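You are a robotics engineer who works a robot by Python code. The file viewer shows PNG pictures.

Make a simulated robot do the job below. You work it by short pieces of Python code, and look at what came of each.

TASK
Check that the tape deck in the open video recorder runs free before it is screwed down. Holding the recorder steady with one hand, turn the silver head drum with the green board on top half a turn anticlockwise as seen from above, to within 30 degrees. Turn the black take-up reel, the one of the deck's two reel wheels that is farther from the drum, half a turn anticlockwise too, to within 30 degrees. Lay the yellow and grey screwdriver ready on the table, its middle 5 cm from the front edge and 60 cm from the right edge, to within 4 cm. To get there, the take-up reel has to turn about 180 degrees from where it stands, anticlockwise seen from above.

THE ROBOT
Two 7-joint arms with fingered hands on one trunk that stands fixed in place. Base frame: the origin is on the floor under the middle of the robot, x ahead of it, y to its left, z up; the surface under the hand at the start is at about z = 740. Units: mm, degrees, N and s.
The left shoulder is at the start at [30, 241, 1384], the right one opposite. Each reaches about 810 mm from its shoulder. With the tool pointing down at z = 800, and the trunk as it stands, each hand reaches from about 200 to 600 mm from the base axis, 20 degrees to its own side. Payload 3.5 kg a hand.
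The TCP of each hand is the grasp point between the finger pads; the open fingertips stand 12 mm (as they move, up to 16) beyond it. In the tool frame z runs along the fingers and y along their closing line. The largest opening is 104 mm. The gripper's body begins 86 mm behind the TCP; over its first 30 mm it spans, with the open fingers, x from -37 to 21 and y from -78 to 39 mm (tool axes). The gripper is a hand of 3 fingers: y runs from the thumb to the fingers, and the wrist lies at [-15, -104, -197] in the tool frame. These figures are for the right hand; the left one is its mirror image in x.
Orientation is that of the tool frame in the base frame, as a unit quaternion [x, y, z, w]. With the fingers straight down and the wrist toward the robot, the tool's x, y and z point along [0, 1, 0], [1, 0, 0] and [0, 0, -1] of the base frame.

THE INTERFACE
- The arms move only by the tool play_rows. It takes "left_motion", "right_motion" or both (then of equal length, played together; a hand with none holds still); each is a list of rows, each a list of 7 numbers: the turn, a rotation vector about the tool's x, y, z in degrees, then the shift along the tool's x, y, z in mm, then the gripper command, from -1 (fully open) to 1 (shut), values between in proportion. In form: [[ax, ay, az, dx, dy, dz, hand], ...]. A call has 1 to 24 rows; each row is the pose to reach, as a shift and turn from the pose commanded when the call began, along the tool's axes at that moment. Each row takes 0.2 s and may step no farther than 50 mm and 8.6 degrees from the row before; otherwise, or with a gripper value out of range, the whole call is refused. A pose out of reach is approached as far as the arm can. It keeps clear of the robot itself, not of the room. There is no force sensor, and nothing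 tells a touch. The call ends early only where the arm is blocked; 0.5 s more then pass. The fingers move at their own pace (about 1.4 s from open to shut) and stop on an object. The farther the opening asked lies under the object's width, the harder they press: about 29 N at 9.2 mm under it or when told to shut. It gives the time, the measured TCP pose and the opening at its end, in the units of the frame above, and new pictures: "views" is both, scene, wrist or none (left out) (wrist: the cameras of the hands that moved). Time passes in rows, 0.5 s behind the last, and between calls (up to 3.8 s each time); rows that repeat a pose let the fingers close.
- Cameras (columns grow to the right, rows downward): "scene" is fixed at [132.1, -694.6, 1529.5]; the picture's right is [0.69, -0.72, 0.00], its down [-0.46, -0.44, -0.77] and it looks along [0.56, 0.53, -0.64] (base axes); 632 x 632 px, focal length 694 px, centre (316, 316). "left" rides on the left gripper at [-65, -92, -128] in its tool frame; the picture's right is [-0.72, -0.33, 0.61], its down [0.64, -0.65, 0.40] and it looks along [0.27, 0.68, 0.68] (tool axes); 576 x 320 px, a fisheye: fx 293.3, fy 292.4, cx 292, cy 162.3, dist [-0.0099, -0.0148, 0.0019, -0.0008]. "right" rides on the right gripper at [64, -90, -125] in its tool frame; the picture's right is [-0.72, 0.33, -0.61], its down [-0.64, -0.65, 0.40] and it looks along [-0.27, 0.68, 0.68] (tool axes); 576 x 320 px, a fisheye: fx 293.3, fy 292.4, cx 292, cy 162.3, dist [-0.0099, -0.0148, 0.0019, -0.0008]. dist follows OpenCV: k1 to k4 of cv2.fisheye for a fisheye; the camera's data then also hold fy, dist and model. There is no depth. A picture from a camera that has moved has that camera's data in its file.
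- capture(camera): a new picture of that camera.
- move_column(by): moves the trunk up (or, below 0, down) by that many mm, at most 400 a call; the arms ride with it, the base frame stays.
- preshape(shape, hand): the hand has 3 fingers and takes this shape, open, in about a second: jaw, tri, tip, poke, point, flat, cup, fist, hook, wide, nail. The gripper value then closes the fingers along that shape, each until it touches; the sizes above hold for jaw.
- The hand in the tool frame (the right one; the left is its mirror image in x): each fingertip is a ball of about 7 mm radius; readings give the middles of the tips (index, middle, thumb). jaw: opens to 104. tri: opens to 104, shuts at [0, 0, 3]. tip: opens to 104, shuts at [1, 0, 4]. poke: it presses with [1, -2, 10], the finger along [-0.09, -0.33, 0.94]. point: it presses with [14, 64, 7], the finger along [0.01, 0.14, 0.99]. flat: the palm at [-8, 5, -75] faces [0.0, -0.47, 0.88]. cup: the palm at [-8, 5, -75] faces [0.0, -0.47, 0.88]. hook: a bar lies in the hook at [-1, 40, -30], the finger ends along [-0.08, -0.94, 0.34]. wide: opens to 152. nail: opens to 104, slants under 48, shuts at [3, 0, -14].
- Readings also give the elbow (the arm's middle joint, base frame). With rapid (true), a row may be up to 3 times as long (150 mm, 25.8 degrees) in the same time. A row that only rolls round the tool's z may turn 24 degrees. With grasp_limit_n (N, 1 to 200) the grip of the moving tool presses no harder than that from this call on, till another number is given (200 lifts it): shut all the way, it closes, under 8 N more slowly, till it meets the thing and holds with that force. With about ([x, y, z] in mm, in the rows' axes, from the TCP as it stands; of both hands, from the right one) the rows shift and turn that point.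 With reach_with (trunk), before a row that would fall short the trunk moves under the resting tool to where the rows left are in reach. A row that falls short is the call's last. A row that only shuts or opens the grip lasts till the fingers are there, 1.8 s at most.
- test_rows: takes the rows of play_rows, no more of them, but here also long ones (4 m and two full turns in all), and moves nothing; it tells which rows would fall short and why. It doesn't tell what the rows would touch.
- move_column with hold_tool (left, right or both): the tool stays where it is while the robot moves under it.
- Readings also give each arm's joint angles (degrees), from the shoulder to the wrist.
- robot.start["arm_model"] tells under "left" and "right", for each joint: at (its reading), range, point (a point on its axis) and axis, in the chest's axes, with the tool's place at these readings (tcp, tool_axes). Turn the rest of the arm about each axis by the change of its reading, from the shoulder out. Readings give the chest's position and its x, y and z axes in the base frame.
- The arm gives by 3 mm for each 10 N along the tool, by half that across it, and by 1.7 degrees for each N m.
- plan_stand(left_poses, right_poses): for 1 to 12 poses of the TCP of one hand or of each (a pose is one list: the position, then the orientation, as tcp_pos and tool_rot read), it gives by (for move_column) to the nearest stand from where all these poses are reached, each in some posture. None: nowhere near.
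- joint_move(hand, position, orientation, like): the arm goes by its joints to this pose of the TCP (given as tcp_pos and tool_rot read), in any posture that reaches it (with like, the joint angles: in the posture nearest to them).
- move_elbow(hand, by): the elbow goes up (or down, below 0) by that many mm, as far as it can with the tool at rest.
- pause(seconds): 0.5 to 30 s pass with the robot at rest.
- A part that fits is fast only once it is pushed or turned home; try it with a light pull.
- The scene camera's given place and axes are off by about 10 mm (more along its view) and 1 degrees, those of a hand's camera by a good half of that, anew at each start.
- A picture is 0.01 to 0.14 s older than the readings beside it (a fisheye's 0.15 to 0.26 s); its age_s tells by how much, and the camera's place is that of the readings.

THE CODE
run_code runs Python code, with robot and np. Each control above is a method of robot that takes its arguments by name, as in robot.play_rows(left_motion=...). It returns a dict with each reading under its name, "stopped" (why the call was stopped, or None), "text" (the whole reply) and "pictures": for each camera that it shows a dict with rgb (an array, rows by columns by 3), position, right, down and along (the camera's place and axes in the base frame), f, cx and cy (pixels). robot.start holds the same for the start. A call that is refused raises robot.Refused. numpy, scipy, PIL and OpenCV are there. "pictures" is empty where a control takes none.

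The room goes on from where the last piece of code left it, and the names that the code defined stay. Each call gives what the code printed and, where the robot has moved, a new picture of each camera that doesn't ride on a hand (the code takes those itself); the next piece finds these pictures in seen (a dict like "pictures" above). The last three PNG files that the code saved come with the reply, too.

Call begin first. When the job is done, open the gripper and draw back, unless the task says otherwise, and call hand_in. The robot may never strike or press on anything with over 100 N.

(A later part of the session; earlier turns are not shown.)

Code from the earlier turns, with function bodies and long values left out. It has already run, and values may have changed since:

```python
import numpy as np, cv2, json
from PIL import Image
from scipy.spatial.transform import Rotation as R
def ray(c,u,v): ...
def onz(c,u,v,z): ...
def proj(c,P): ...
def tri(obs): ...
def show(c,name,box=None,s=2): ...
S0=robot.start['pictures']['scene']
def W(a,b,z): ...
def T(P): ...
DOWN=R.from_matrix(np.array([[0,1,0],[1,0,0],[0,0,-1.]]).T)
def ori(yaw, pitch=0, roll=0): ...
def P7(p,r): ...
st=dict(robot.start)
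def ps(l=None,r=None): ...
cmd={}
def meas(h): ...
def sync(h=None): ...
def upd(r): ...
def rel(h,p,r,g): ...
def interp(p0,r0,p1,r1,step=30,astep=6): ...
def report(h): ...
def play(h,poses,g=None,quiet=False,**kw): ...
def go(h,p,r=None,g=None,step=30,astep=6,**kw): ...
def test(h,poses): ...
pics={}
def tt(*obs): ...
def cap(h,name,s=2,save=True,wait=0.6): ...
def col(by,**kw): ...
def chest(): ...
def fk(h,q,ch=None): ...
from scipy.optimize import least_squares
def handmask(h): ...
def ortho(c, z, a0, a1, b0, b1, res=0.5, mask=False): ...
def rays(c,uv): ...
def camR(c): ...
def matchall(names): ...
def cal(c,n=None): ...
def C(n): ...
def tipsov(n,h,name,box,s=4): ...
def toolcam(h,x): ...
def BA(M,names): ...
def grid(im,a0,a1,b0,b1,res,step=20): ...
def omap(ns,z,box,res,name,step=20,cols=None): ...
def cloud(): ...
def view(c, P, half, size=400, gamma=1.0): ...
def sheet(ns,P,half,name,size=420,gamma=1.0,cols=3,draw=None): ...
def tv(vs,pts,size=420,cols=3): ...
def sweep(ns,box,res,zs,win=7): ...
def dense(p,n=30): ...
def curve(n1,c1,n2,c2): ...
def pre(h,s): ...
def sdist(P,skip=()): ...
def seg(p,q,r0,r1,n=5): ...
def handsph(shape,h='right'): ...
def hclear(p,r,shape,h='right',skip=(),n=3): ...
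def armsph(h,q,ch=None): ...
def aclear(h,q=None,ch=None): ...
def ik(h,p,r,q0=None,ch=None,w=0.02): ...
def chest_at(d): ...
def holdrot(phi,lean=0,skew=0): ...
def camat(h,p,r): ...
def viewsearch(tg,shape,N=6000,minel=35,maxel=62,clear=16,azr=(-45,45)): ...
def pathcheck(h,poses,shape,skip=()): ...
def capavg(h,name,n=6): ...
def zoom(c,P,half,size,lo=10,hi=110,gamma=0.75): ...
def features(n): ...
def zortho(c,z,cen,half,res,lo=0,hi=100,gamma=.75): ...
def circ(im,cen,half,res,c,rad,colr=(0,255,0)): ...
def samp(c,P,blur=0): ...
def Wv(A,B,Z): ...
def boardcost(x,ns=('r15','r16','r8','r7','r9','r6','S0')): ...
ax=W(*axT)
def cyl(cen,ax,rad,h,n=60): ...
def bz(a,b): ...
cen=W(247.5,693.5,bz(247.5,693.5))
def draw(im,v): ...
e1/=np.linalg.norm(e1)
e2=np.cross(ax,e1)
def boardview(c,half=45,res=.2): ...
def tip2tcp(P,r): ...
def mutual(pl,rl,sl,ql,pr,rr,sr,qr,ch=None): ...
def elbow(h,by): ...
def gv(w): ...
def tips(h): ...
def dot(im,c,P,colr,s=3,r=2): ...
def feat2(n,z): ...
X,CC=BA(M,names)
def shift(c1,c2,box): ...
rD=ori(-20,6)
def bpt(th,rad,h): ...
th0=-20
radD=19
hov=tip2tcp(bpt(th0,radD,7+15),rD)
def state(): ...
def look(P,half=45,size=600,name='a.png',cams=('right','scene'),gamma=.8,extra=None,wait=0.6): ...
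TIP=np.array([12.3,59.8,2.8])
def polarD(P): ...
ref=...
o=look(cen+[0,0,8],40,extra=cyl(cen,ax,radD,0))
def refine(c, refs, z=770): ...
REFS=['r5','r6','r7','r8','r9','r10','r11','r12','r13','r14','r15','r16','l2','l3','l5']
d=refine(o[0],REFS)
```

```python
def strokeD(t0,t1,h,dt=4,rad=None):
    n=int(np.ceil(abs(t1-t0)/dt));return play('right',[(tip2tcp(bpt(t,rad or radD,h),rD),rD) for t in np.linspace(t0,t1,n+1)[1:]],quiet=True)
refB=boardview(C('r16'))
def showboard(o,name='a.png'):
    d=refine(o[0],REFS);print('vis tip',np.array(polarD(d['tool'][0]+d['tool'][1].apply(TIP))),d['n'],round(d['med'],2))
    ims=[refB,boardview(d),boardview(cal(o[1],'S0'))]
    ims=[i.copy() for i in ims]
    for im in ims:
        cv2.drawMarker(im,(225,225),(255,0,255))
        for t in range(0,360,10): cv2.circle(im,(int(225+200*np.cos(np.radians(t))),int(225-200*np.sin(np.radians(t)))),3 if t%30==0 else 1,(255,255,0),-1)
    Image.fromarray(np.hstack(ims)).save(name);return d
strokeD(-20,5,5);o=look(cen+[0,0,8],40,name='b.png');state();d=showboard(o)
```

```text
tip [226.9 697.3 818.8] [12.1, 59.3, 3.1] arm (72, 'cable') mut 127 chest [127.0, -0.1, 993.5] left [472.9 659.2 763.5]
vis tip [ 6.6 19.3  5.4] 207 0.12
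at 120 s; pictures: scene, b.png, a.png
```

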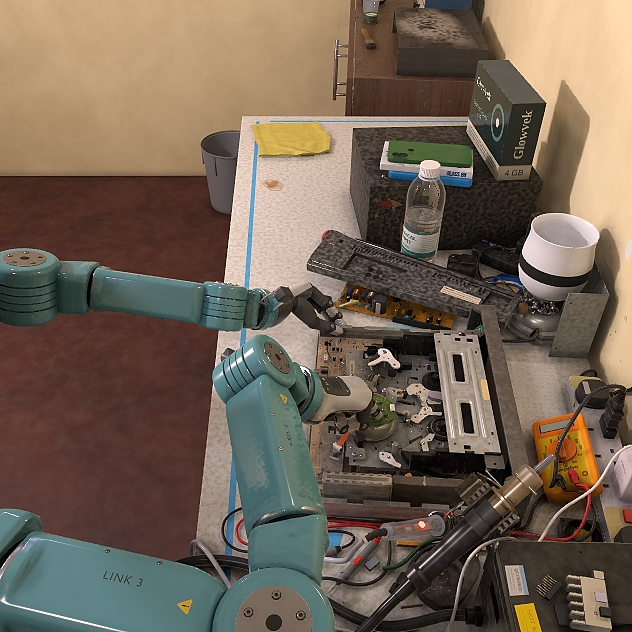

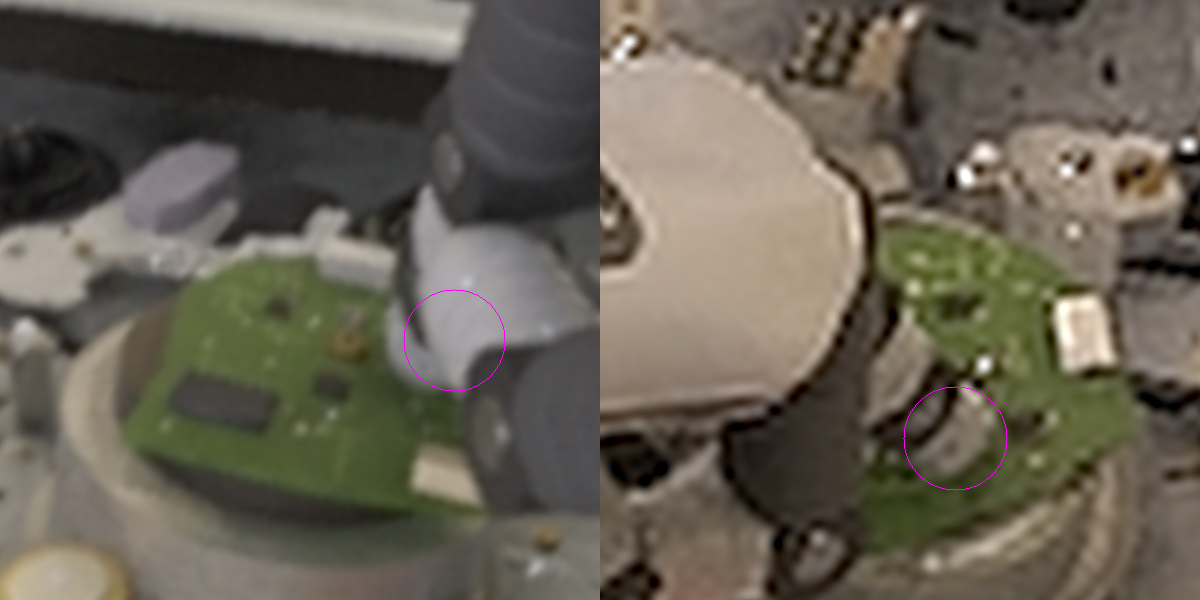

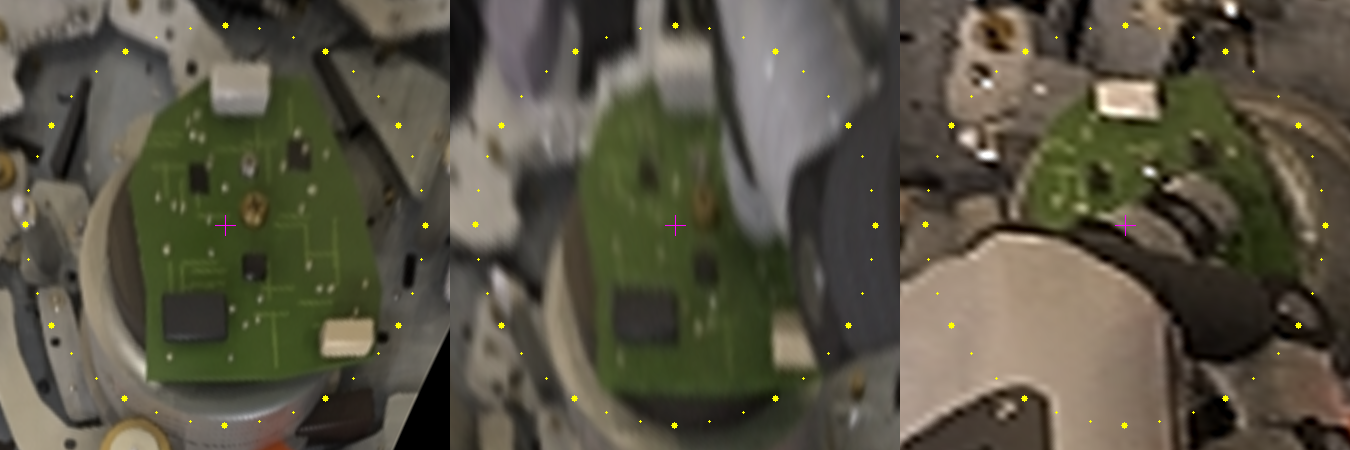

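```python
strokeD(5,-15,6.5)
def fing(c0,c):
    m=np.zeros((320,576),np.uint8);cv2.fillPoly(m,[np.array([(322,124),(332,114),(368,102),(368,130),(345,146),(328,138)])],1)
    f=lambda c:cv2.cvtColor(c['rgb'],cv2.COLOR_RGB2GRAY).astype(np.float32)
    w=np.eye(2,3,dtype=np.float32)
    cc,w=cv2.findTransformECC(f(c0),f(c),w,cv2.MOTION_TRANSLATION,(3,50,1e-5),m,3);return np.round(w[:,2].astype(float),2).tolist()
ref=None;seq=[]
for h in(6,5,4,3,2):
    go('right',tip2tcp(bpt(-15,radD,h),rD),step=3,quiet=True);c=cap('right','tmp',save=False);del pics['tmp'];seq.append(c)
    if ref is None: ref=c
    p,r=meas('right');d=refine(c,REFS[:12])
    print(h,'read',np.array(polarD(p+r.apply(TIP))),'vis',np.array(polarD(d['tool'][0]+d['tool'][1].apply(TIP))),st['right_fingertips'][0],'knuckle',fing(ref,c))
    if st['right_fingertips'][0]!=[12.1,59.3,3.1]: break
Image.fromarray(np.hstack([cv2.resize(c['rgb'][95:185,275:375],None,fx=3,fy=3,interpolation=cv2.INTER_CUBIC) for c in seq])).save('a.png')
```

```text
6 read [-11.9  19.8   4.5] vis [-12.6  19.    5.5] [12.1, 59.3, 3.1] knuckle [-0.0, -0.0]
5 read [-14.3  18.6   5. ] vis [-11.9  19.1   4.7] [12.1, 59.3, 3.1] knuckle [0.43, 0.29]
Traceback (most recent call last):
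  File "code54", line 13, in <module>
    print(h,'read',np.array(polarD(p+r.apply(TIP))),'vis',np.array(polarD(d['tool'][0]+d['tool'][1].apply(TIP))),st['right_fingertips'][0],'knuckle',fing(ref,c))
                                                                                                                                                     ~~~~^^^^^^^
  File "code54", line 7, in fing
    cc,w=cv2.findTransformECC(f(c0),f(c),w,cv2.MOTION_TRANSLATION,(3,50,1e-5),m,3);return np.round(w[:,2].astype(float),2).tolist()
         ~~~~~~~~~~~~~~~~~~~~^^^^^^^^^^^^^^^^^^^^^^^^^^^^^^^^^^^^^^^^^^^^^^^^^^^^^
cv2.error: OpenCV(4.12.0) /io/opencv/modules/video/src/ecc.cpp:589: error: (-7:Iterations do not converge) The algorithm stopped before its convergence. The correlation is going to be minimized. Images may be uncorrelated or non-overlapped in function 'findTransformECC'
at 125 s; pictures: scene
```

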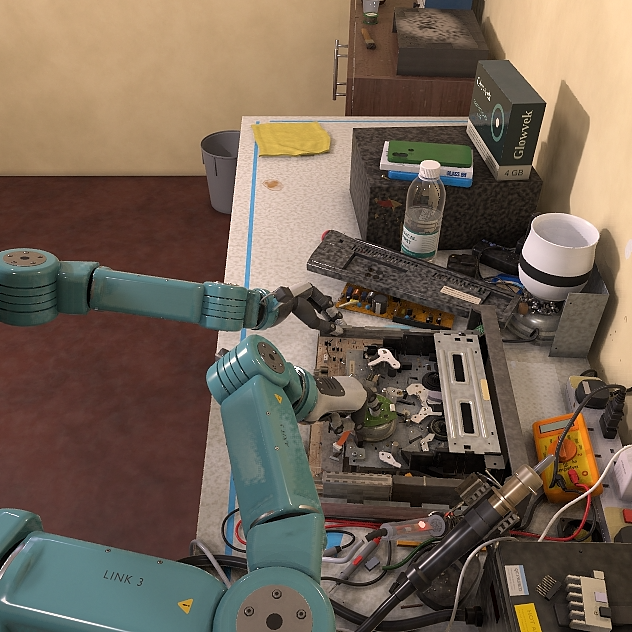

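```python
def tmatch(c0,c,box,rng=5):
    x0,y0,x1,y1=box;f=lambda c:cv2.resize(cv2.cvtColor(c['rgb'],cv2.COLOR_RGB2GRAY)[y0-rng:y1+rng,x0-rng:x1+rng].astype(np.float32),None,fx=8,fy=8,interpolation=cv2.INTER_CUBIC)
    r=cv2.matchTemplate(f(c),f(c0)[rng*8:-rng*8,rng*8:-rng*8],cv2.TM_CCOEFF_NORMED);i=np.unravel_index(r.argmax(),r.shape)
    return (i[1]/8-rng,i[0]/8-rng,round(float(r.max()),2))
KN=(322,122,338,137)
for c in seq: print(tmatch(ref,c,KN))
for h in(4,3,2):
    go('right',tip2tcp(bpt(-15,radD,h),rD),step=3,quiet=True);c=cap('right','tmp',save=False);del pics['tmp'];seq.append(c)
    p,r=meas('right');d=refine(c,REFS[:12])
    print(h,'read',np.array(polarD(p+r.apply(TIP))),'vis',np.array(polarD(d['tool'][0]+d['tool'][1].apply(TIP))),st['right_fingertips'][0],'knuckle',tmatch(ref,c,KN))
    if st['right_fingertips'][0]!=[12.1,59.3,3.1]: break
Image.fromarray(np.hstack([cv2.resize(c['rgb'][95:185,275:375],None,fx=4,fy=4,interpolation=cv2.INTER_CUBIC) for c in (seq[0],seq[2],seq[-1])])).save('a.png')
```

```text
(np.float64(0.0), np.float64(0.0), 1.0)
(np.float64(0.0), np.float64(0.0), 1.0)
(np.float64(0.875), np.float64(5.0), 0.26)
4 read [-8.7 19.3  4.4] vis [-12.2  19.3   4. ] [13.5, 63.1, 0.8] knuckle (np.float64(2.625), np.float64(5.0), 0.45)
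at 126 s; pictures: scene, a.png
```

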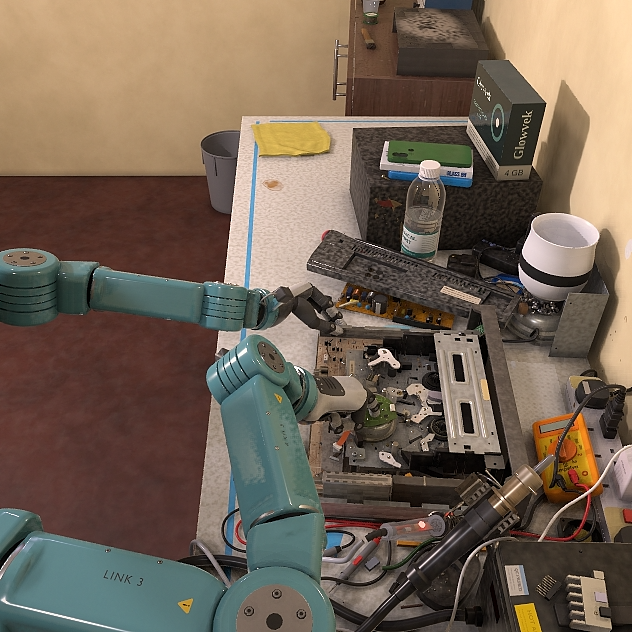

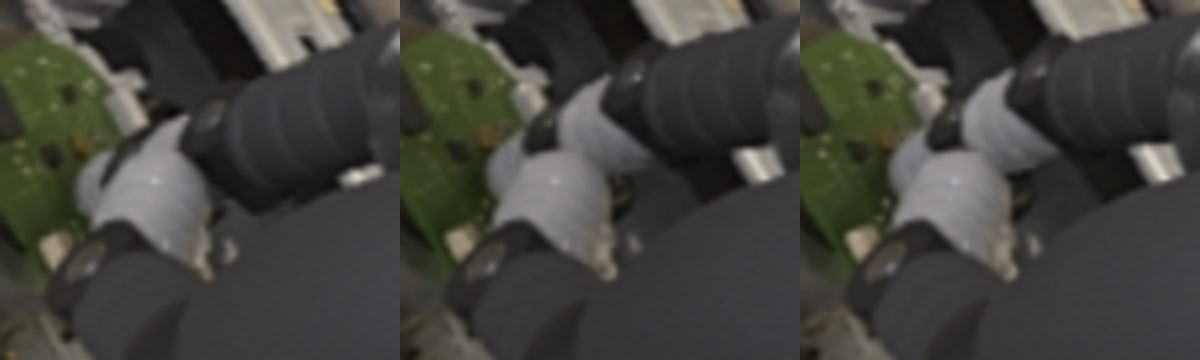

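```python
strokeD(-15,15,4);o=look(cen+[0,0,8],40,name='b.png');state();d=showboard(o)
```

```text
tip [231.5 701.  821.7] [13.5, 63.1, 0.8] arm (70, 'cable') mut 125 chest [126.9, -0.1, 993.5] left [472.6 659.2 763.6]
vis tip [16.  19.1  4.4] 249 0.13
at 129 s; pictures: scene, b.png, a.png
```

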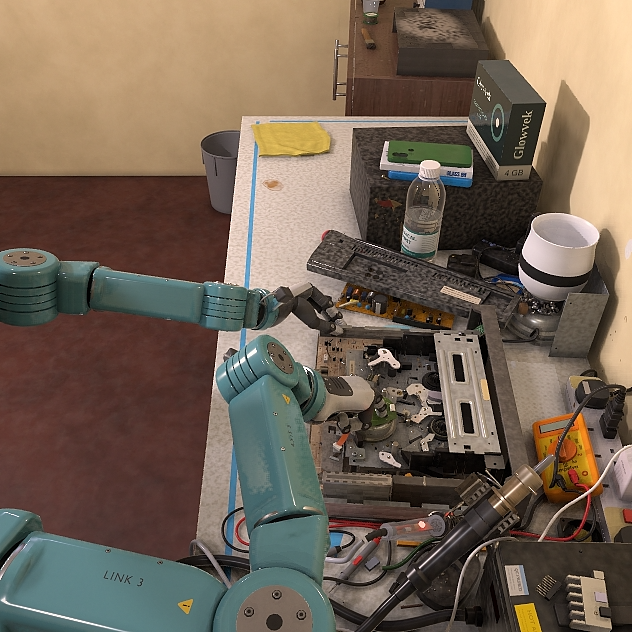

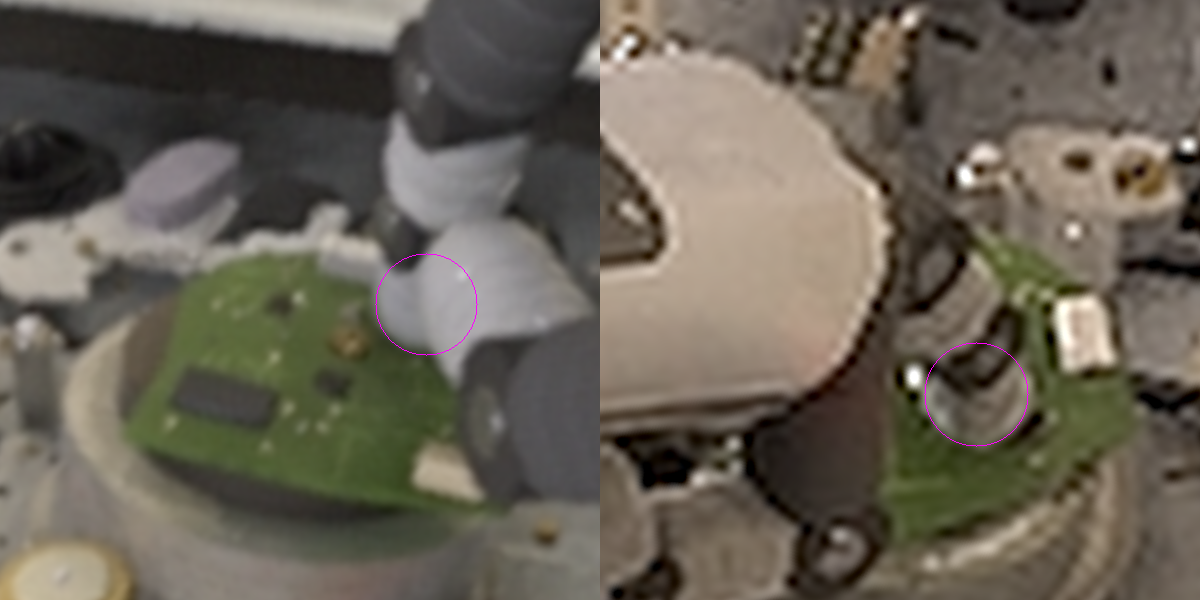

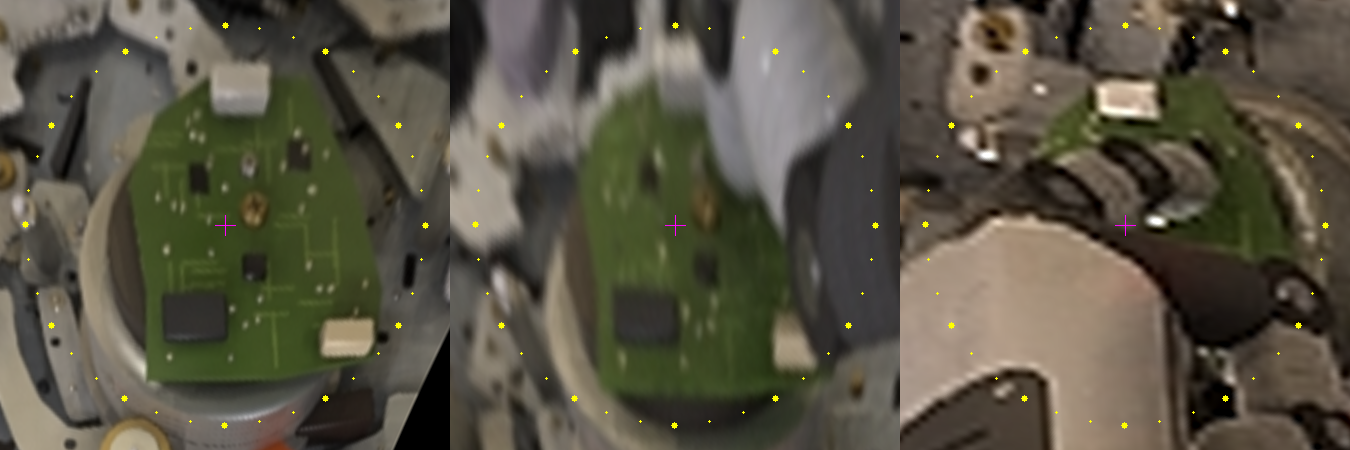

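```python
strokeD(15,-15,7)
ref=None;seq=[];KN=(330,104,345,120)
def probe(lbl):
    global ref
    c=cap('right','tmp',save=False);del pics['tmp'];seq.append(c)
    if ref is None: ref=c
    p,r=meas('right');d=refine(c,REFS[:12]);t=np.array(st['right_fingertips'][0])
    print(lbl,'read',np.array(polarD(p+r.apply(TIP))),'vis',np.array(polarD(d['tool'][0]+d['tool'][1].apply(TIP))),'vis bent',np.array(polarD(d['tool'][0]+d['tool'][1].apply(t))),t,'knuckle',np.array(tmatch(ref,c,KN)))
for h in(6,4,3,2,1):
    go('right',tip2tcp(bpt(-15,radD,h),rD),step=3,quiet=True);probe(h)
    if np.linalg.norm(np.array(st['right_fingertips'][0])-[13.5,63.1,.8])>2: break
Image.fromarray(np.hstack([cv2.resize(c['rgb'][95:185,275:375],None,fx=4,fy=4,interpolation=cv2.INTER_CUBIC) for c in (seq[0],seq[-2],seq[-1])])).save('a.png')
```

```text
6 read [-13.9  18.4   6.4] vis [-12.7  19.    6.5] vis bent [-7.8 16.1  8.8] [13.5 63.1  0.8] knuckle [0. 0. 1.]
4 read [-15.8  19.2   4.6] vis [-14.2  19.2   3.6] vis bent [-9.6 16.2  6. ] [13.5 63.1  0.8] knuckle [0.  0.1 1. ]
3 read [-7.6 19.2  2.4] vis [-9.5 18.9  2.9] vis bent [-3.9 16.1  5.2] [13.5 63.1  0.8] knuckle [0.  0.1 1. ]
2 read [-10.2  19.5   2.3] vis [-10.4  19.2   1.9] vis bent [-5.1 16.3  4.3] [13.5 63.1  0.8] knuckle [0.1 0.1 1. ]
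1 read [-8.7 17.7  3.2] vis [-13.2  19.    1.7] vis bent [-8.4 16.   4. ] [13.5 63.1  0.8] knuckle [0.2 0.  1. ]
at 136 s; pictures: scene, a.png
```

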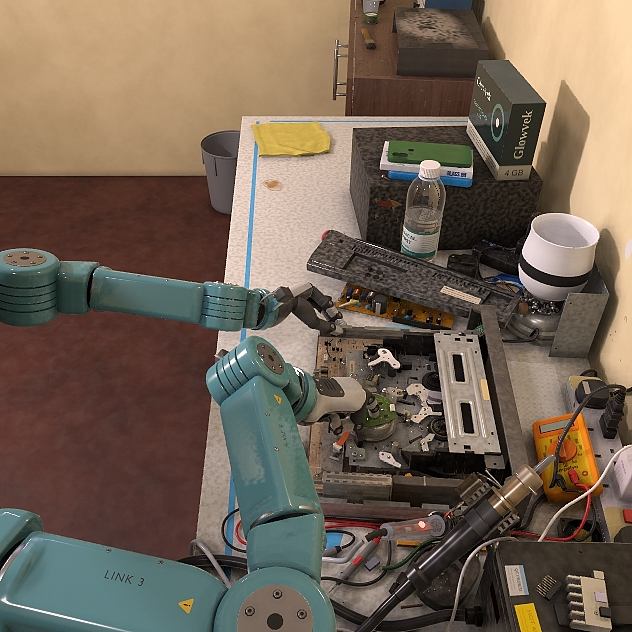

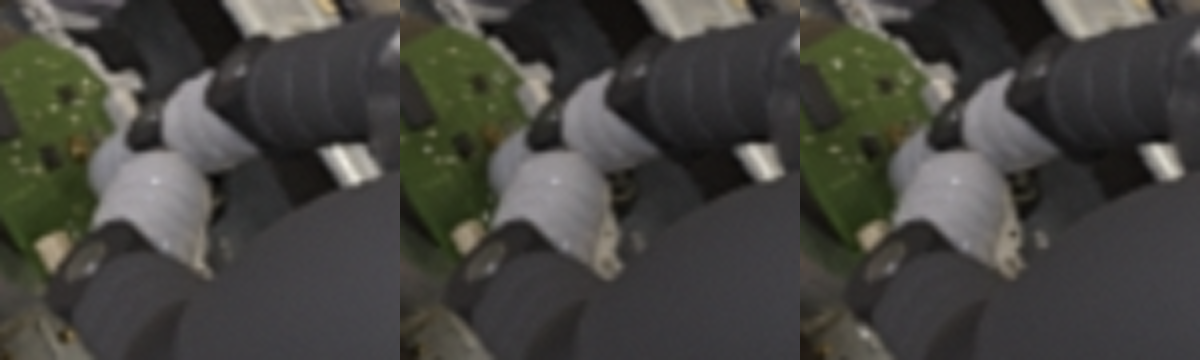

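```python
go('right',tip2tcp(bpt(-15,radD+2,0.3),rD),quiet=True)
strokeD(-15,10,0.3,rad=radD+2);probe('end');o=look(cen+[0,0,8],40,name='b.png',wait=0);state();d=showboard(o)
```

```text
end read [ 9.  21.1  1.3] vis [10.2 21.1  1.2] vis bent [14.6 19.6  4.3] [13.  62.2  0. ] knuckle [ 0.8 -0.5  1. ]
  tip [228.2 698.5 818.6] [13.0, 62.2, 0.0] arm (70, 'cable') mut 126 chest [126.7, -0.1, 993.6] left [472.8 658.8 764.3]
vis tip [10.9 21.1  0.9] 197 0.13
at 139 s; pictures: scene, b.png, a.png
```

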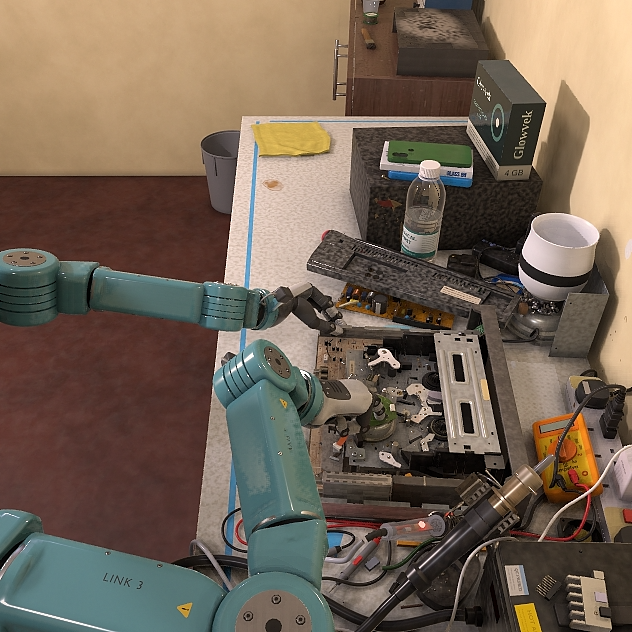

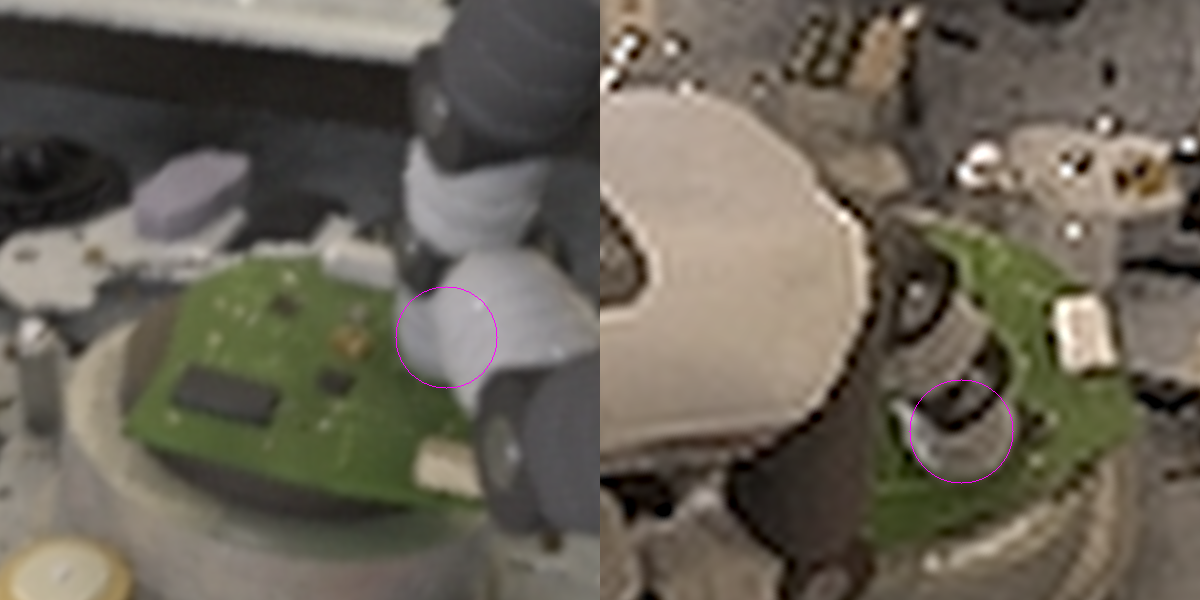

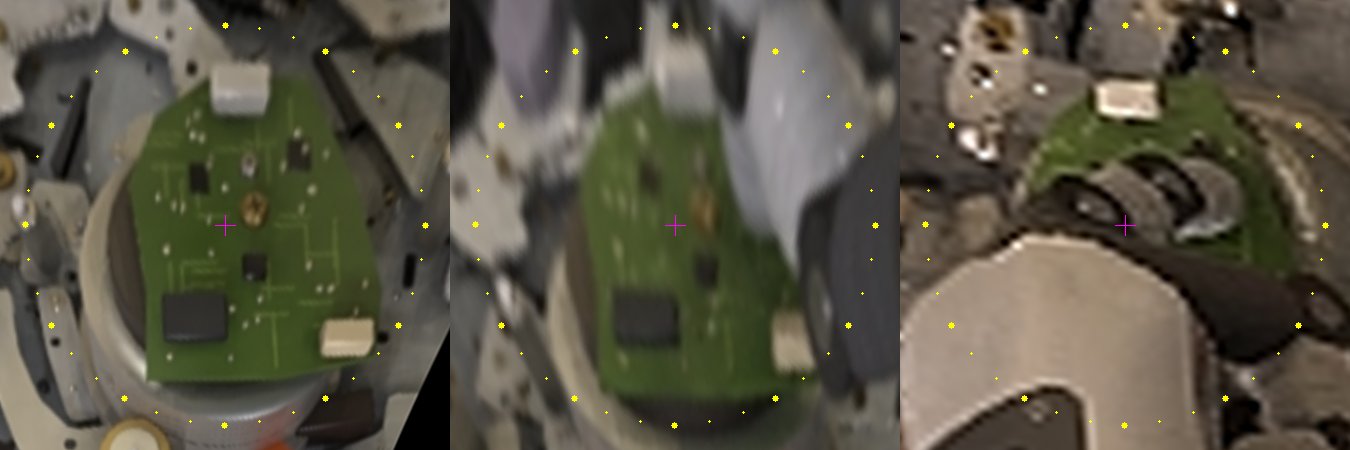

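```python
go('right',tip2tcp(bpt(10,radD+2,12),rD),step=4,quiet=True)
go('right',W(170,590,880),rD,step=12);state()
s1=capavg('scene','S1',3)
print('conn',shift(S0,s1,(383,405,402,422)),'board',shift(S0,s1,(362,397,395,422)),'deck',shift(S0,s1,(400,385,432,450)),'plate',shift(S0,s1,(430,340,500,470)))
v0=view(C('S0'),W(246,692,805),48,600);v1=view(cal(s1,'S0'),W(246,692,805),48,600)
Image.fromarray(np.hstack([v0['rgb'],v1['rgb']])).save('a.png')
```

```text
right T [170.1 590.  878.9] err(T) [ 0.1  0.  -1.1] aerr 0.4 open 0.0 q [113.7  67.6 -75.9 133.9  59.  -96.8  80.6] elbowT [-155.6  561.  1003.1]
  tip [208.  640.6 885.8] [13.0, 62.2, 0.0] arm (116, 'cable') mut 163 chest [126.3, 0.1, 995.3] left [473.1 658.7 764.3]
conn ([0.10999999940395355, 0.3400000035762787], 0.979) board ([0.10999999940395355, 0.3100000023841858], 0.961) deck ([-0.12999999523162842, 0.17000000178813934], 0.974) plate ([-0.029999999329447746, 0.17000000178813934], 0.999)
at 144 s; pictures: scene, a.png
```

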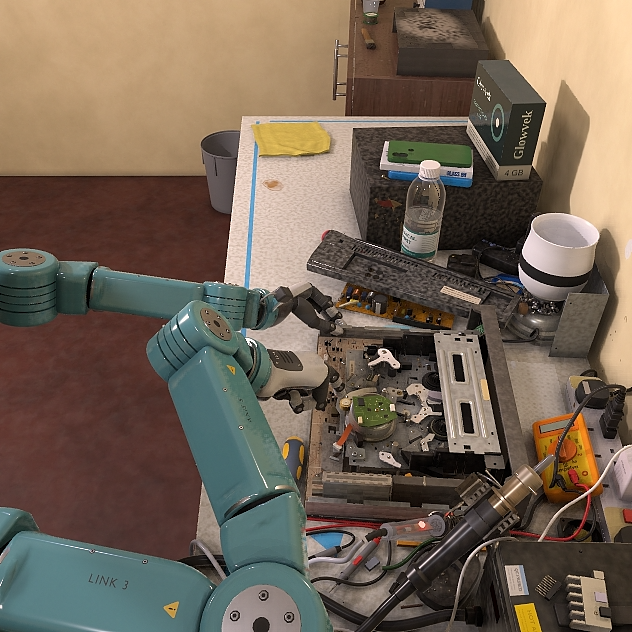

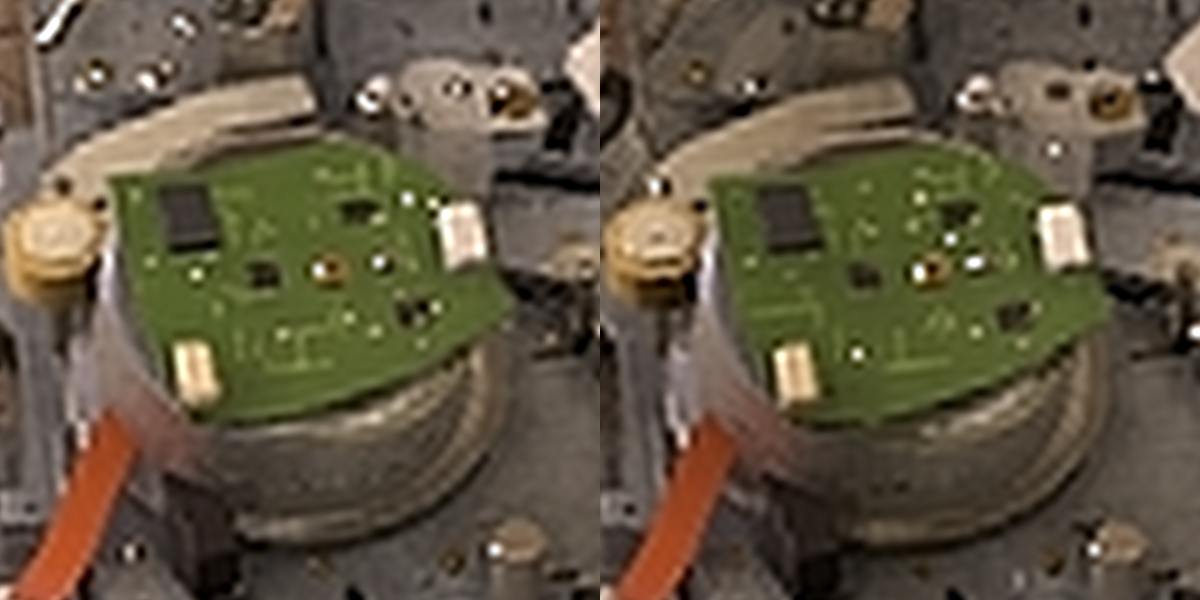

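```python
TIP=np.array([13.3,62.6,0.4])   # bent posture; first touch was at h = 4.3
go('right',tip2tcp(bpt(-88,24,25),rD),step=12,quiet=True)
go('right',tip2tcp(bpt(-88,24,7),rD),step=5,quiet=True)
ref=None;seq=[]
for h in(6,4,2,0.3):
    go('right',tip2tcp(bpt(-88,24,h),rD),step=2,quiet=True);probe(h)
strokeD(-88,-66,0.3,rad=24,dt=3);probe('end');o=look(cen+[0,0,8],40,name='b.png',wait=0);state();d=showboard(o)
```

```text
6 read [-84.9  22.9   7. ] vis [-86.   23.6   6. ] vis bent [-85.1  23.9   6.4] [13.  62.2  0. ] knuckle [0. 0. 1.]
4 read [-86.1  22.2   5.1] vis [-85.   23.5   4. ] vis bent [-87.7  23.8   5. ] [14.3 62.9 -0.7] knuckle [ 1.1 -2.5  0.9]
2 read [-86.5  23.7   3.8] vis [-87.3  23.2   3.5] vis bent [-89.   23.4   3.5] [14.  62.7  0.3] knuckle [ 0.8 -1.4  1. ]
0.3 read [-85.   22.6   2.7] vis [-86.7  23.    3.1] vis bent [-88.5  23.2   3.1] [14.  62.7  0.3] knuckle [ 0.5 -2.   0.9]
end read [-66.7  24.8   3.7] vis [-67.7  23.7   4.1] vis bent [-67.6  24.2   3.9] [13.3 62.1  0.5] knuckle [ 0.5 -0.9  1. ]
  tip [236.9 670.9 821.8] [13.3, 62.1, 0.5] arm (75, 'cable') mut 116 chest [128.2, -0.6, 993.3] left [472.9 658.6 764.2]
vis tip [-67.6  23.8   3.5] 151 0.14
at 155 s; pictures: scene, b.png, a.png
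```

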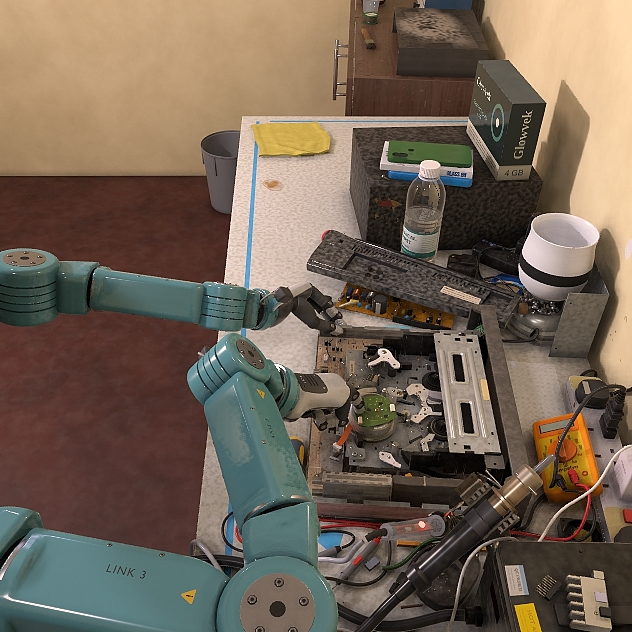

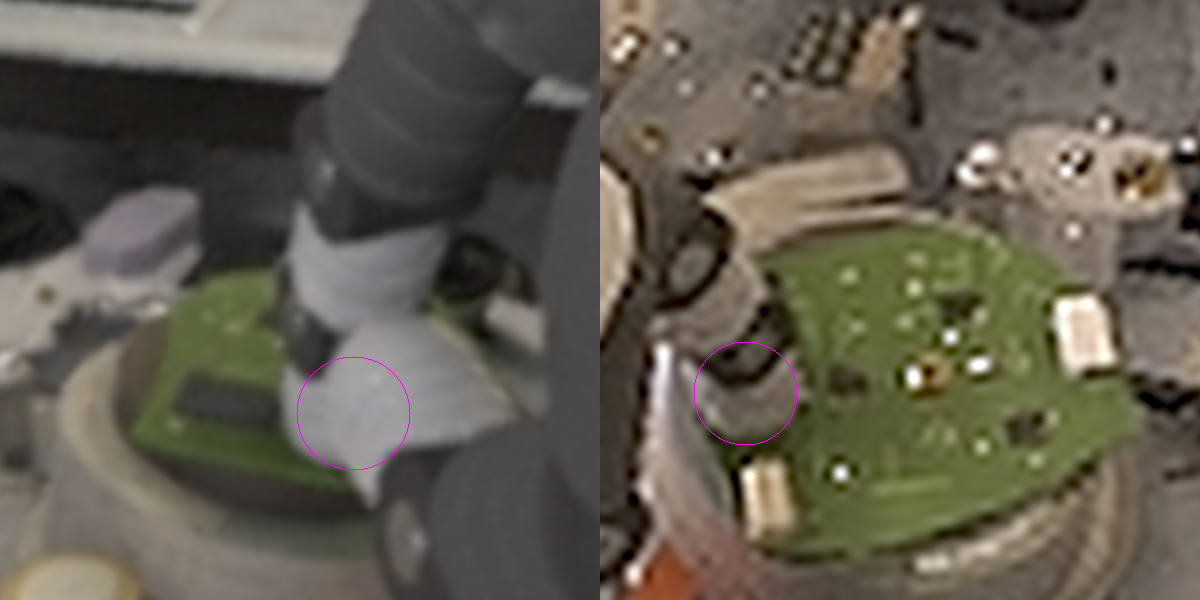

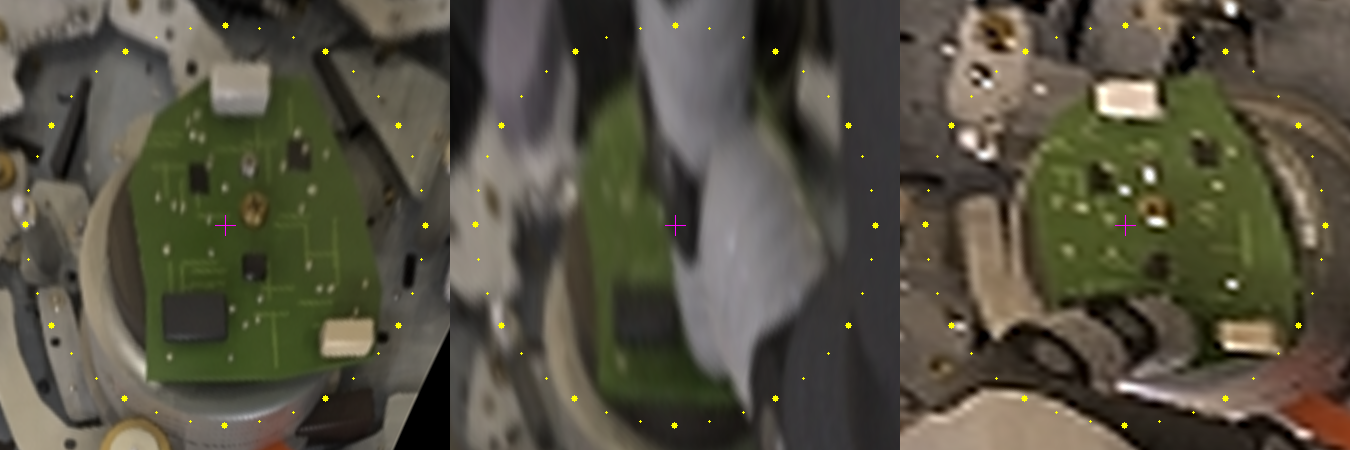

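```python
go('right',tip2tcp(bpt(-66,24,15),rD),step=4,quiet=True)
go('right',W(190,640,885),rD,step=12);state()
def unroll(c,rad,h0,h1,t0,t1,res=.15,cen_=None):
    cc=cen if cen_ is None else cen_
    Tt,Hh=np.meshgrid(np.radians(np.arange(t0,t1,np.degrees(res/rad))),np.arange(h1,h0,-res))
    return samp(c,cc+rad*(np.cos(Tt)[...,None]*e1+np.sin(Tt)[...,None]*e2)+Hh[...,None]*ax)
def stretch(im,lo=None,hi=None):
    lo=np.percentile(im,1) if lo is None else lo;hi=np.percentile(im,99) if hi is None else hi
    return (np.clip((im-lo)/(hi-lo),0,1)*255).astype(np.uint8)
vs=[view(C(n),cen-ax*18,42,700) for n in('r14','r15')]
Image.fromarray(np.hstack([v['rgb'] for v in vs])).save('a.png')
Image.fromarray(np.vstack([stretch(unroll(C(n),31,-36,-8,150,330,.08)) for n in('r14','r15','r16')])).save('b.png')
```

```text
right T [190.4 641.4 885.2] err(T) [0.4 1.4 0.2] aerr 0.4 open 0.0 q [114.   65.4 -76.3 122.   57.8 -91.8  72.2] elbowT [-145.9  564.8 1000.2]
  tip [229.6 692.5 891.6] [14.0, 63.2, 0.5] arm (100, 'cable') mut 156 chest [128.5, -0.7, 993.2] left [472.9 658.7 764.4]
at 158 s; pictures: scene, a.png, b.png
```

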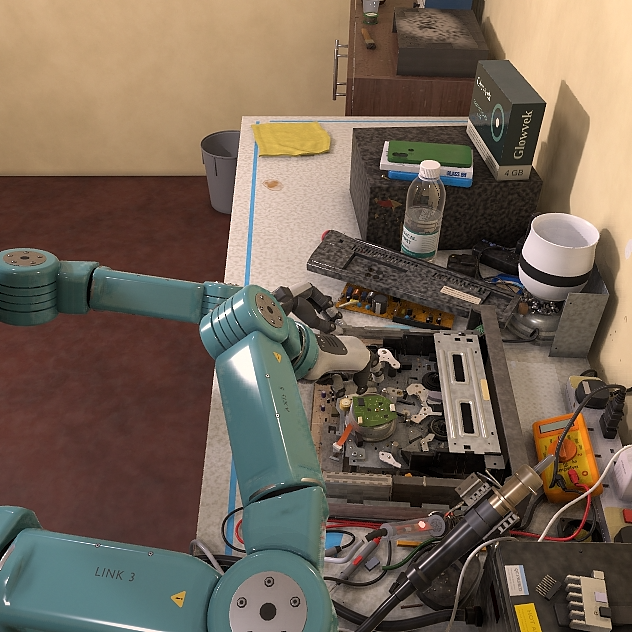

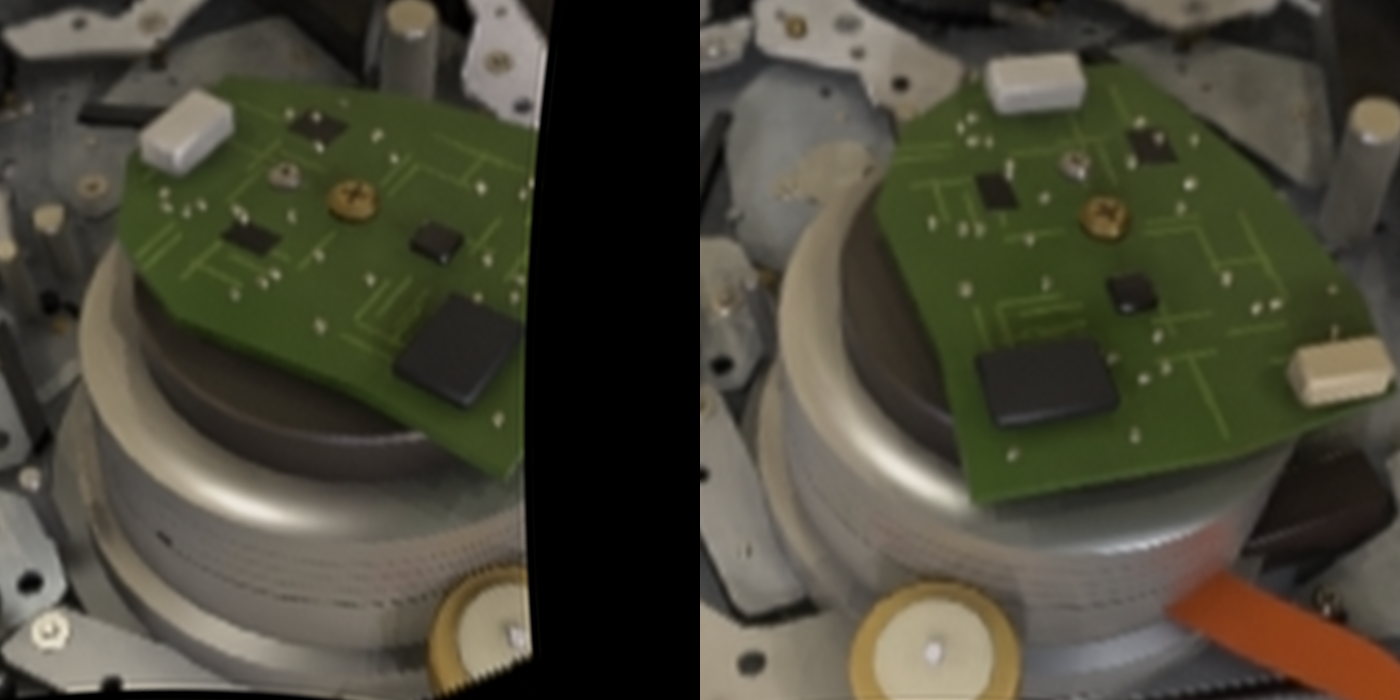

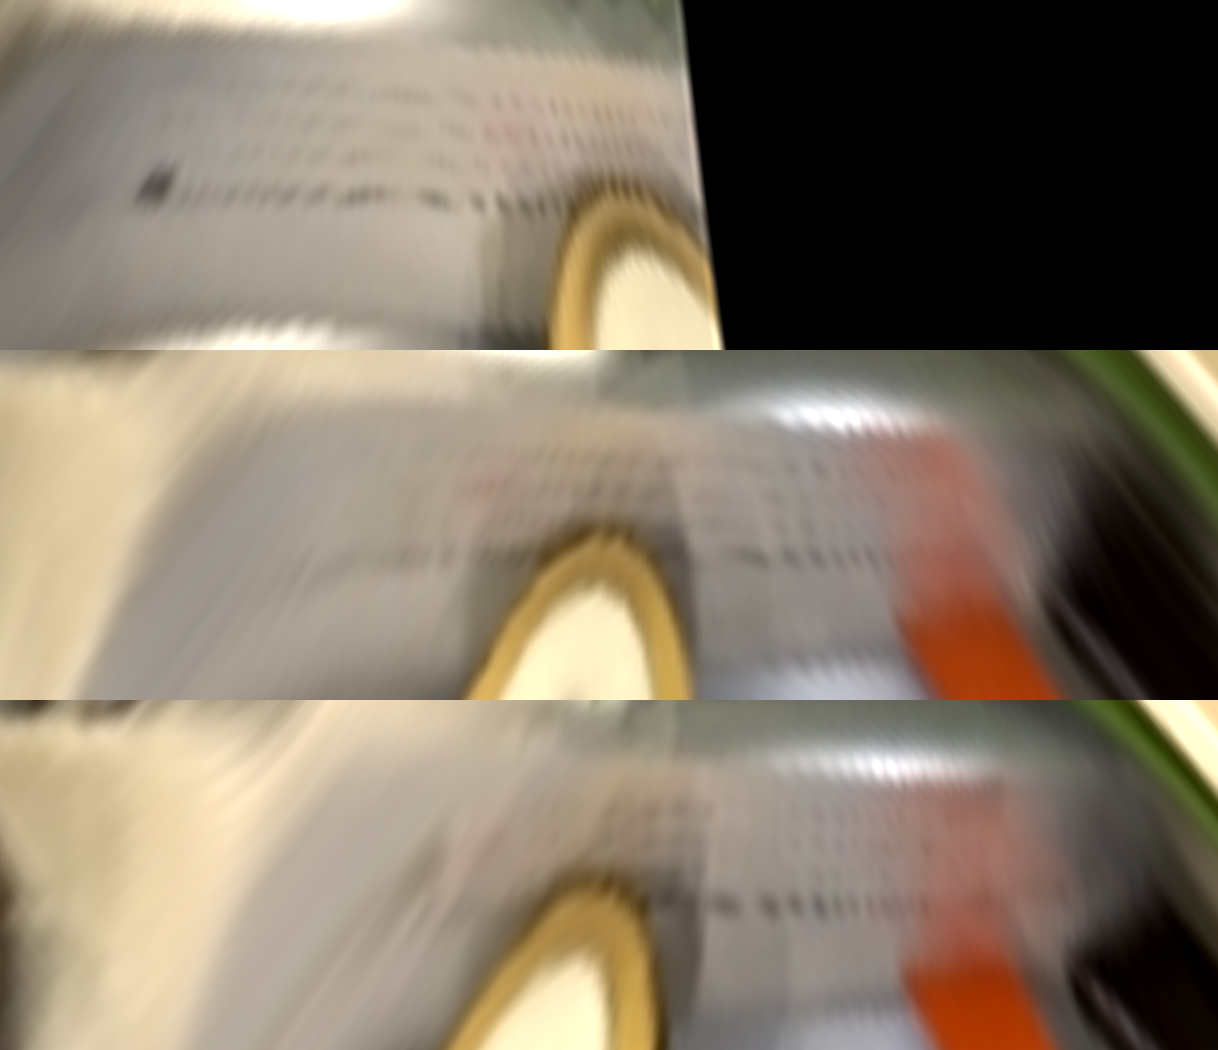

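```python
def mutR(p,r,q,shape='point'): return mutual(*meas('left'),10,st['left_joint angles'],p,r,shape,q)
def viewsearch(tg,shape,N=6000,el_=(35,62),clear=16,azr=(-45,45),D_=(100,220),ur=(70,250),vr=(70,250),nres=8):
    rng=np.random.default_rng(0);out=[];t=toolcam('right',X)
    for i in range(N):
        r=ori(rng.uniform(-75,0),rng.uniform(-15,35),rng.uniform(-45,30))
        az=np.radians(rng.uniform(*azr));el=np.radians(rng.uniform(*el_));D=rng.uniform(*D_)
        cp=tg+D*W(np.sin(az)*np.cos(el),-np.cos(az)*np.cos(el),np.sin(el));p=cp-r.apply(t['position'])
        u=proj(camat('right',p,r),tg)[0]
        if not(ur[0]<u[0]<ur[1] and vr[0]<u[1]<vr[1]): continue
        out.append((D,p,r,u,np.degrees(az),np.degrees(el)))
    out.sort(key=lambda o:o[0]);res=[]
    for o in out:
        c=hclear(o[1],o[2],shape)
        if c[0][0]<clear: continue
        q,e=ik('right',o[1],o[2]);m=mutR(o[1],o[2],q,shape)
        if e>1 or aclear('right',q)[0][0]<45 or m<30: continue
        res.append(o);eu=(o[2]*DOWN.inv()).as_euler('ZYX',degrees=True)*[1,-1,1]
        print(len(res)-1,round(o[0]),T(o[1]),eu,o[3],'az %.0f el %.0f'%o[4:],c[:2],aclear('right',q)[0],'mut',m,q)
        if len(res)>=nres: break
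    return res
VD=viewsearch(cen-ax*22,'point',N=12000,el_=(22,40),clear=20,azr=(25,55),vr=(70,225))
```

```text
0 102 [160.1 739.  834.7] [-54.1  21.7 -38.8] [137.3 212.6] az 54 el 37 [(20, 'drum'), (21, 'plateR')] (84, 'drum') mut 35 [ 125.9   29.  -123.7   77.4   55.7 -113.    87.8]
1 106 [182.4 752.3 861.6] [-33.4  34.3 -44.8] [120.1 217.7] az 34 el 28 [(22, 'drum'), (30, 'roller')] (90, 'drum') mut 46 [ 125.7   32.9 -123.6   91.2   33.9 -113.    85.3]
2 106 [193.9 766.3 838.5] [-27.2  22.1 -42.6] [149.6 208.9] az 30 el 31 [(22, 'drum'), (24, 'plateR')] (53, 'cable') mut 61 [ 113.8   40.  -102.4   89.7   25.3 -106.2   65.9]
3 107 [139.  695.2 842.9] [-67.5  33.3 -31.8] [104.3 157.4] az 42 el 33 [(23, 'drum'), (35, 'roller')] (94, 'drum') mut 31 [ 137.    19.1 -144.8   86.3   77.6 -113.   116.2]
4 107 [142.3 707.5 841.8] [-55.8  22.2 -42.6] [127.5 120.1] az 38 el 33 [(22, 'drum'), (29, 'rcas')] (93, 'drum') mut 36 [ 133.8   24.7 -136.4   83.6   69.6 -113.    95.4]
5 108 [171.9 744.8 842.6] [-35.8  26.4 -42.5] [144.4 170.1] az 28 el 28 [(24, 'drum'), (30, 'roller')] (81, 'cable') mut 56 [ 122.1   36.7 -116.1   92.1   35.4 -113.    80.4]
6 109 [158.  735.5 857.3] [-45.3  34.9 -36.7] [ 99.4 187.9] az 30 el 33 [(28, 'drum'), (37, 'roller')] (98, 'drum') mut 53 [ 133.2   30.5 -133.3   94.3   48.9 -113.   100.6]
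7 109 [154.7 740.7 842.9] [-43.2  25.2 -36.4] [111.3 158.7] az 26 el 38 [(29, 'drum'), (33, 'plateR')] (86, 'cable') mut 72 [ 125.3   38.9 -117.8   93.8   41.8 -113.    86.7]
at 158 s; pictures: none, as the robot has not moved
```

```python
pDV,rDV=W(190,755,860),ori(-30,26,-42)
cc=camat('right',pDV,rDV);print(T(cc['position']),proj(cc,cen-ax*22))
mid=(W(190,700,890),ori(-25,16,-22))
def pathcheck(h,poses,shape,skip=()):
    q=np.array(st[h+'_joint angles']);wh=(999,'');wa=(999,'');we=0;wm=999
    for p,r in poses:
        wh=min(wh,hclear(p,r,shape,h,skip)[0]);q,e=ik(h,p,r,q);we=max(we,e);wa=min(wa,aclear(h,q)[0])
        if h=='right': wm=min(wm,mutR(p,r,q,shape))
    print('hand',wh,'arm',wa,'mut',wm,'ikerr %.1f'%we,q);return wh[0],wa[0],wm,we
pathcheck('right',interp(*cmd['right'],*mid)+interp(*mid,pDV,rDV),'point')
t=test('right',[mid,(pDV,rDV)]);print(t)
if t.startswith('every row'):
    go('right',*mid,step=15,astep=4,quiet=True);state();go('right',pDV,rDV,step=12,astep=4);state()
    c=capavg('right','d0',4)
```

```text
[297.7 604.9 865.3] [[116.1 207.3]]
hand (39, 'drum') arm (55, 'cable') mut 63 ikerr 0.0 [ 114.    40.1 -100.3   92.6   22.8 -112.1   67.4]
every row is in reach
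right fingertips at the last pose, as now bent (base frame): [[726.0, -422.0, 879.0], [660.0, -360.0, 900.0], [704.0, -386.0, 881.0]]
  tip [222.9 755.5 901.7] [14.0, 63.2, 0.5] arm (78, 'cable') mut 105 chest [128.5, -0.7, 993.0] left [472.9 658.7 764.4]
right T [188.9 755.1 858.3] err(T) [-1.1  0.1 -1.7] aerr 0.5 open 0.0 q [ 114.    40.  -100.6   92.1   23.  -111.9   67.6] elbowT [-11.2 574.  994.7]
  tip [213.9 811.7 877.2] [14.0, 63.2, 0.5] arm (56, 'cable') mut 64 chest [127.8, 0.2, 994.1] left [472.9 658.7 764.5]
at 163 s; pictures: scene
```

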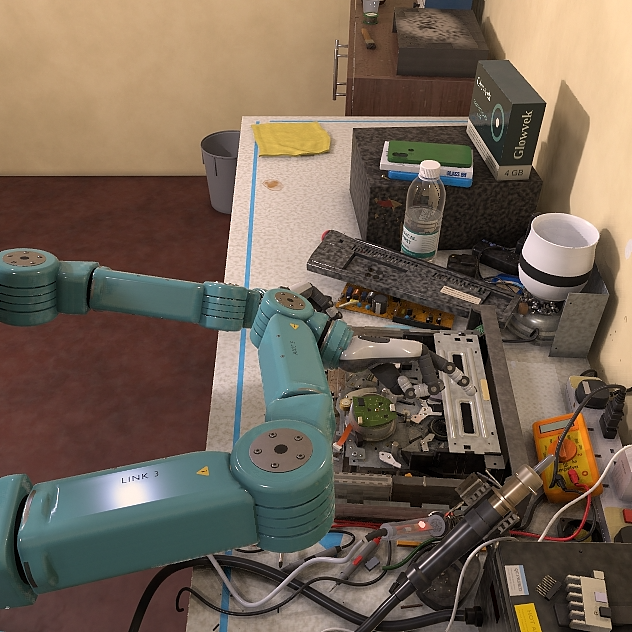

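```python
def drumview(c,name='a.png',prev=None):
    d=refine(c,REFS);print('n',d['n'],'e',d['e']);d['avg']=c.get('avg',c['rgb'])
    v=view(d,cen-ax*18,42,640)['rgb']
    u=stretch(unroll(d,31,-32,-8,140,320,.08),40,200)
    for t in range(140,320,10):
        x=int(np.radians(t-140)*31/.08);cv2.line(u,(x,0),(x,12),(255,255,0),1);cv2.putText(u,str(t),(x-12,26),0,.45,(255,255,0),1)
    top=np.zeros((640,u.shape[1],3),np.uint8);top[:,:640]=v
    top[:320,640:640+576]=c['rgb'][:,:u.shape[1]-640]
    Image.fromarray(np.vstack([top,u]+([prev] if prev is not None else []))).save(name);return d,u
d0,u0=drumview(pics['d0']);DP={'d0':pics.pop('d0')}
```

```text
n 127 e [ 0.9 -0.6  0.4 -0.   0.   0. ]
at 163 s; pictures: a.png
```

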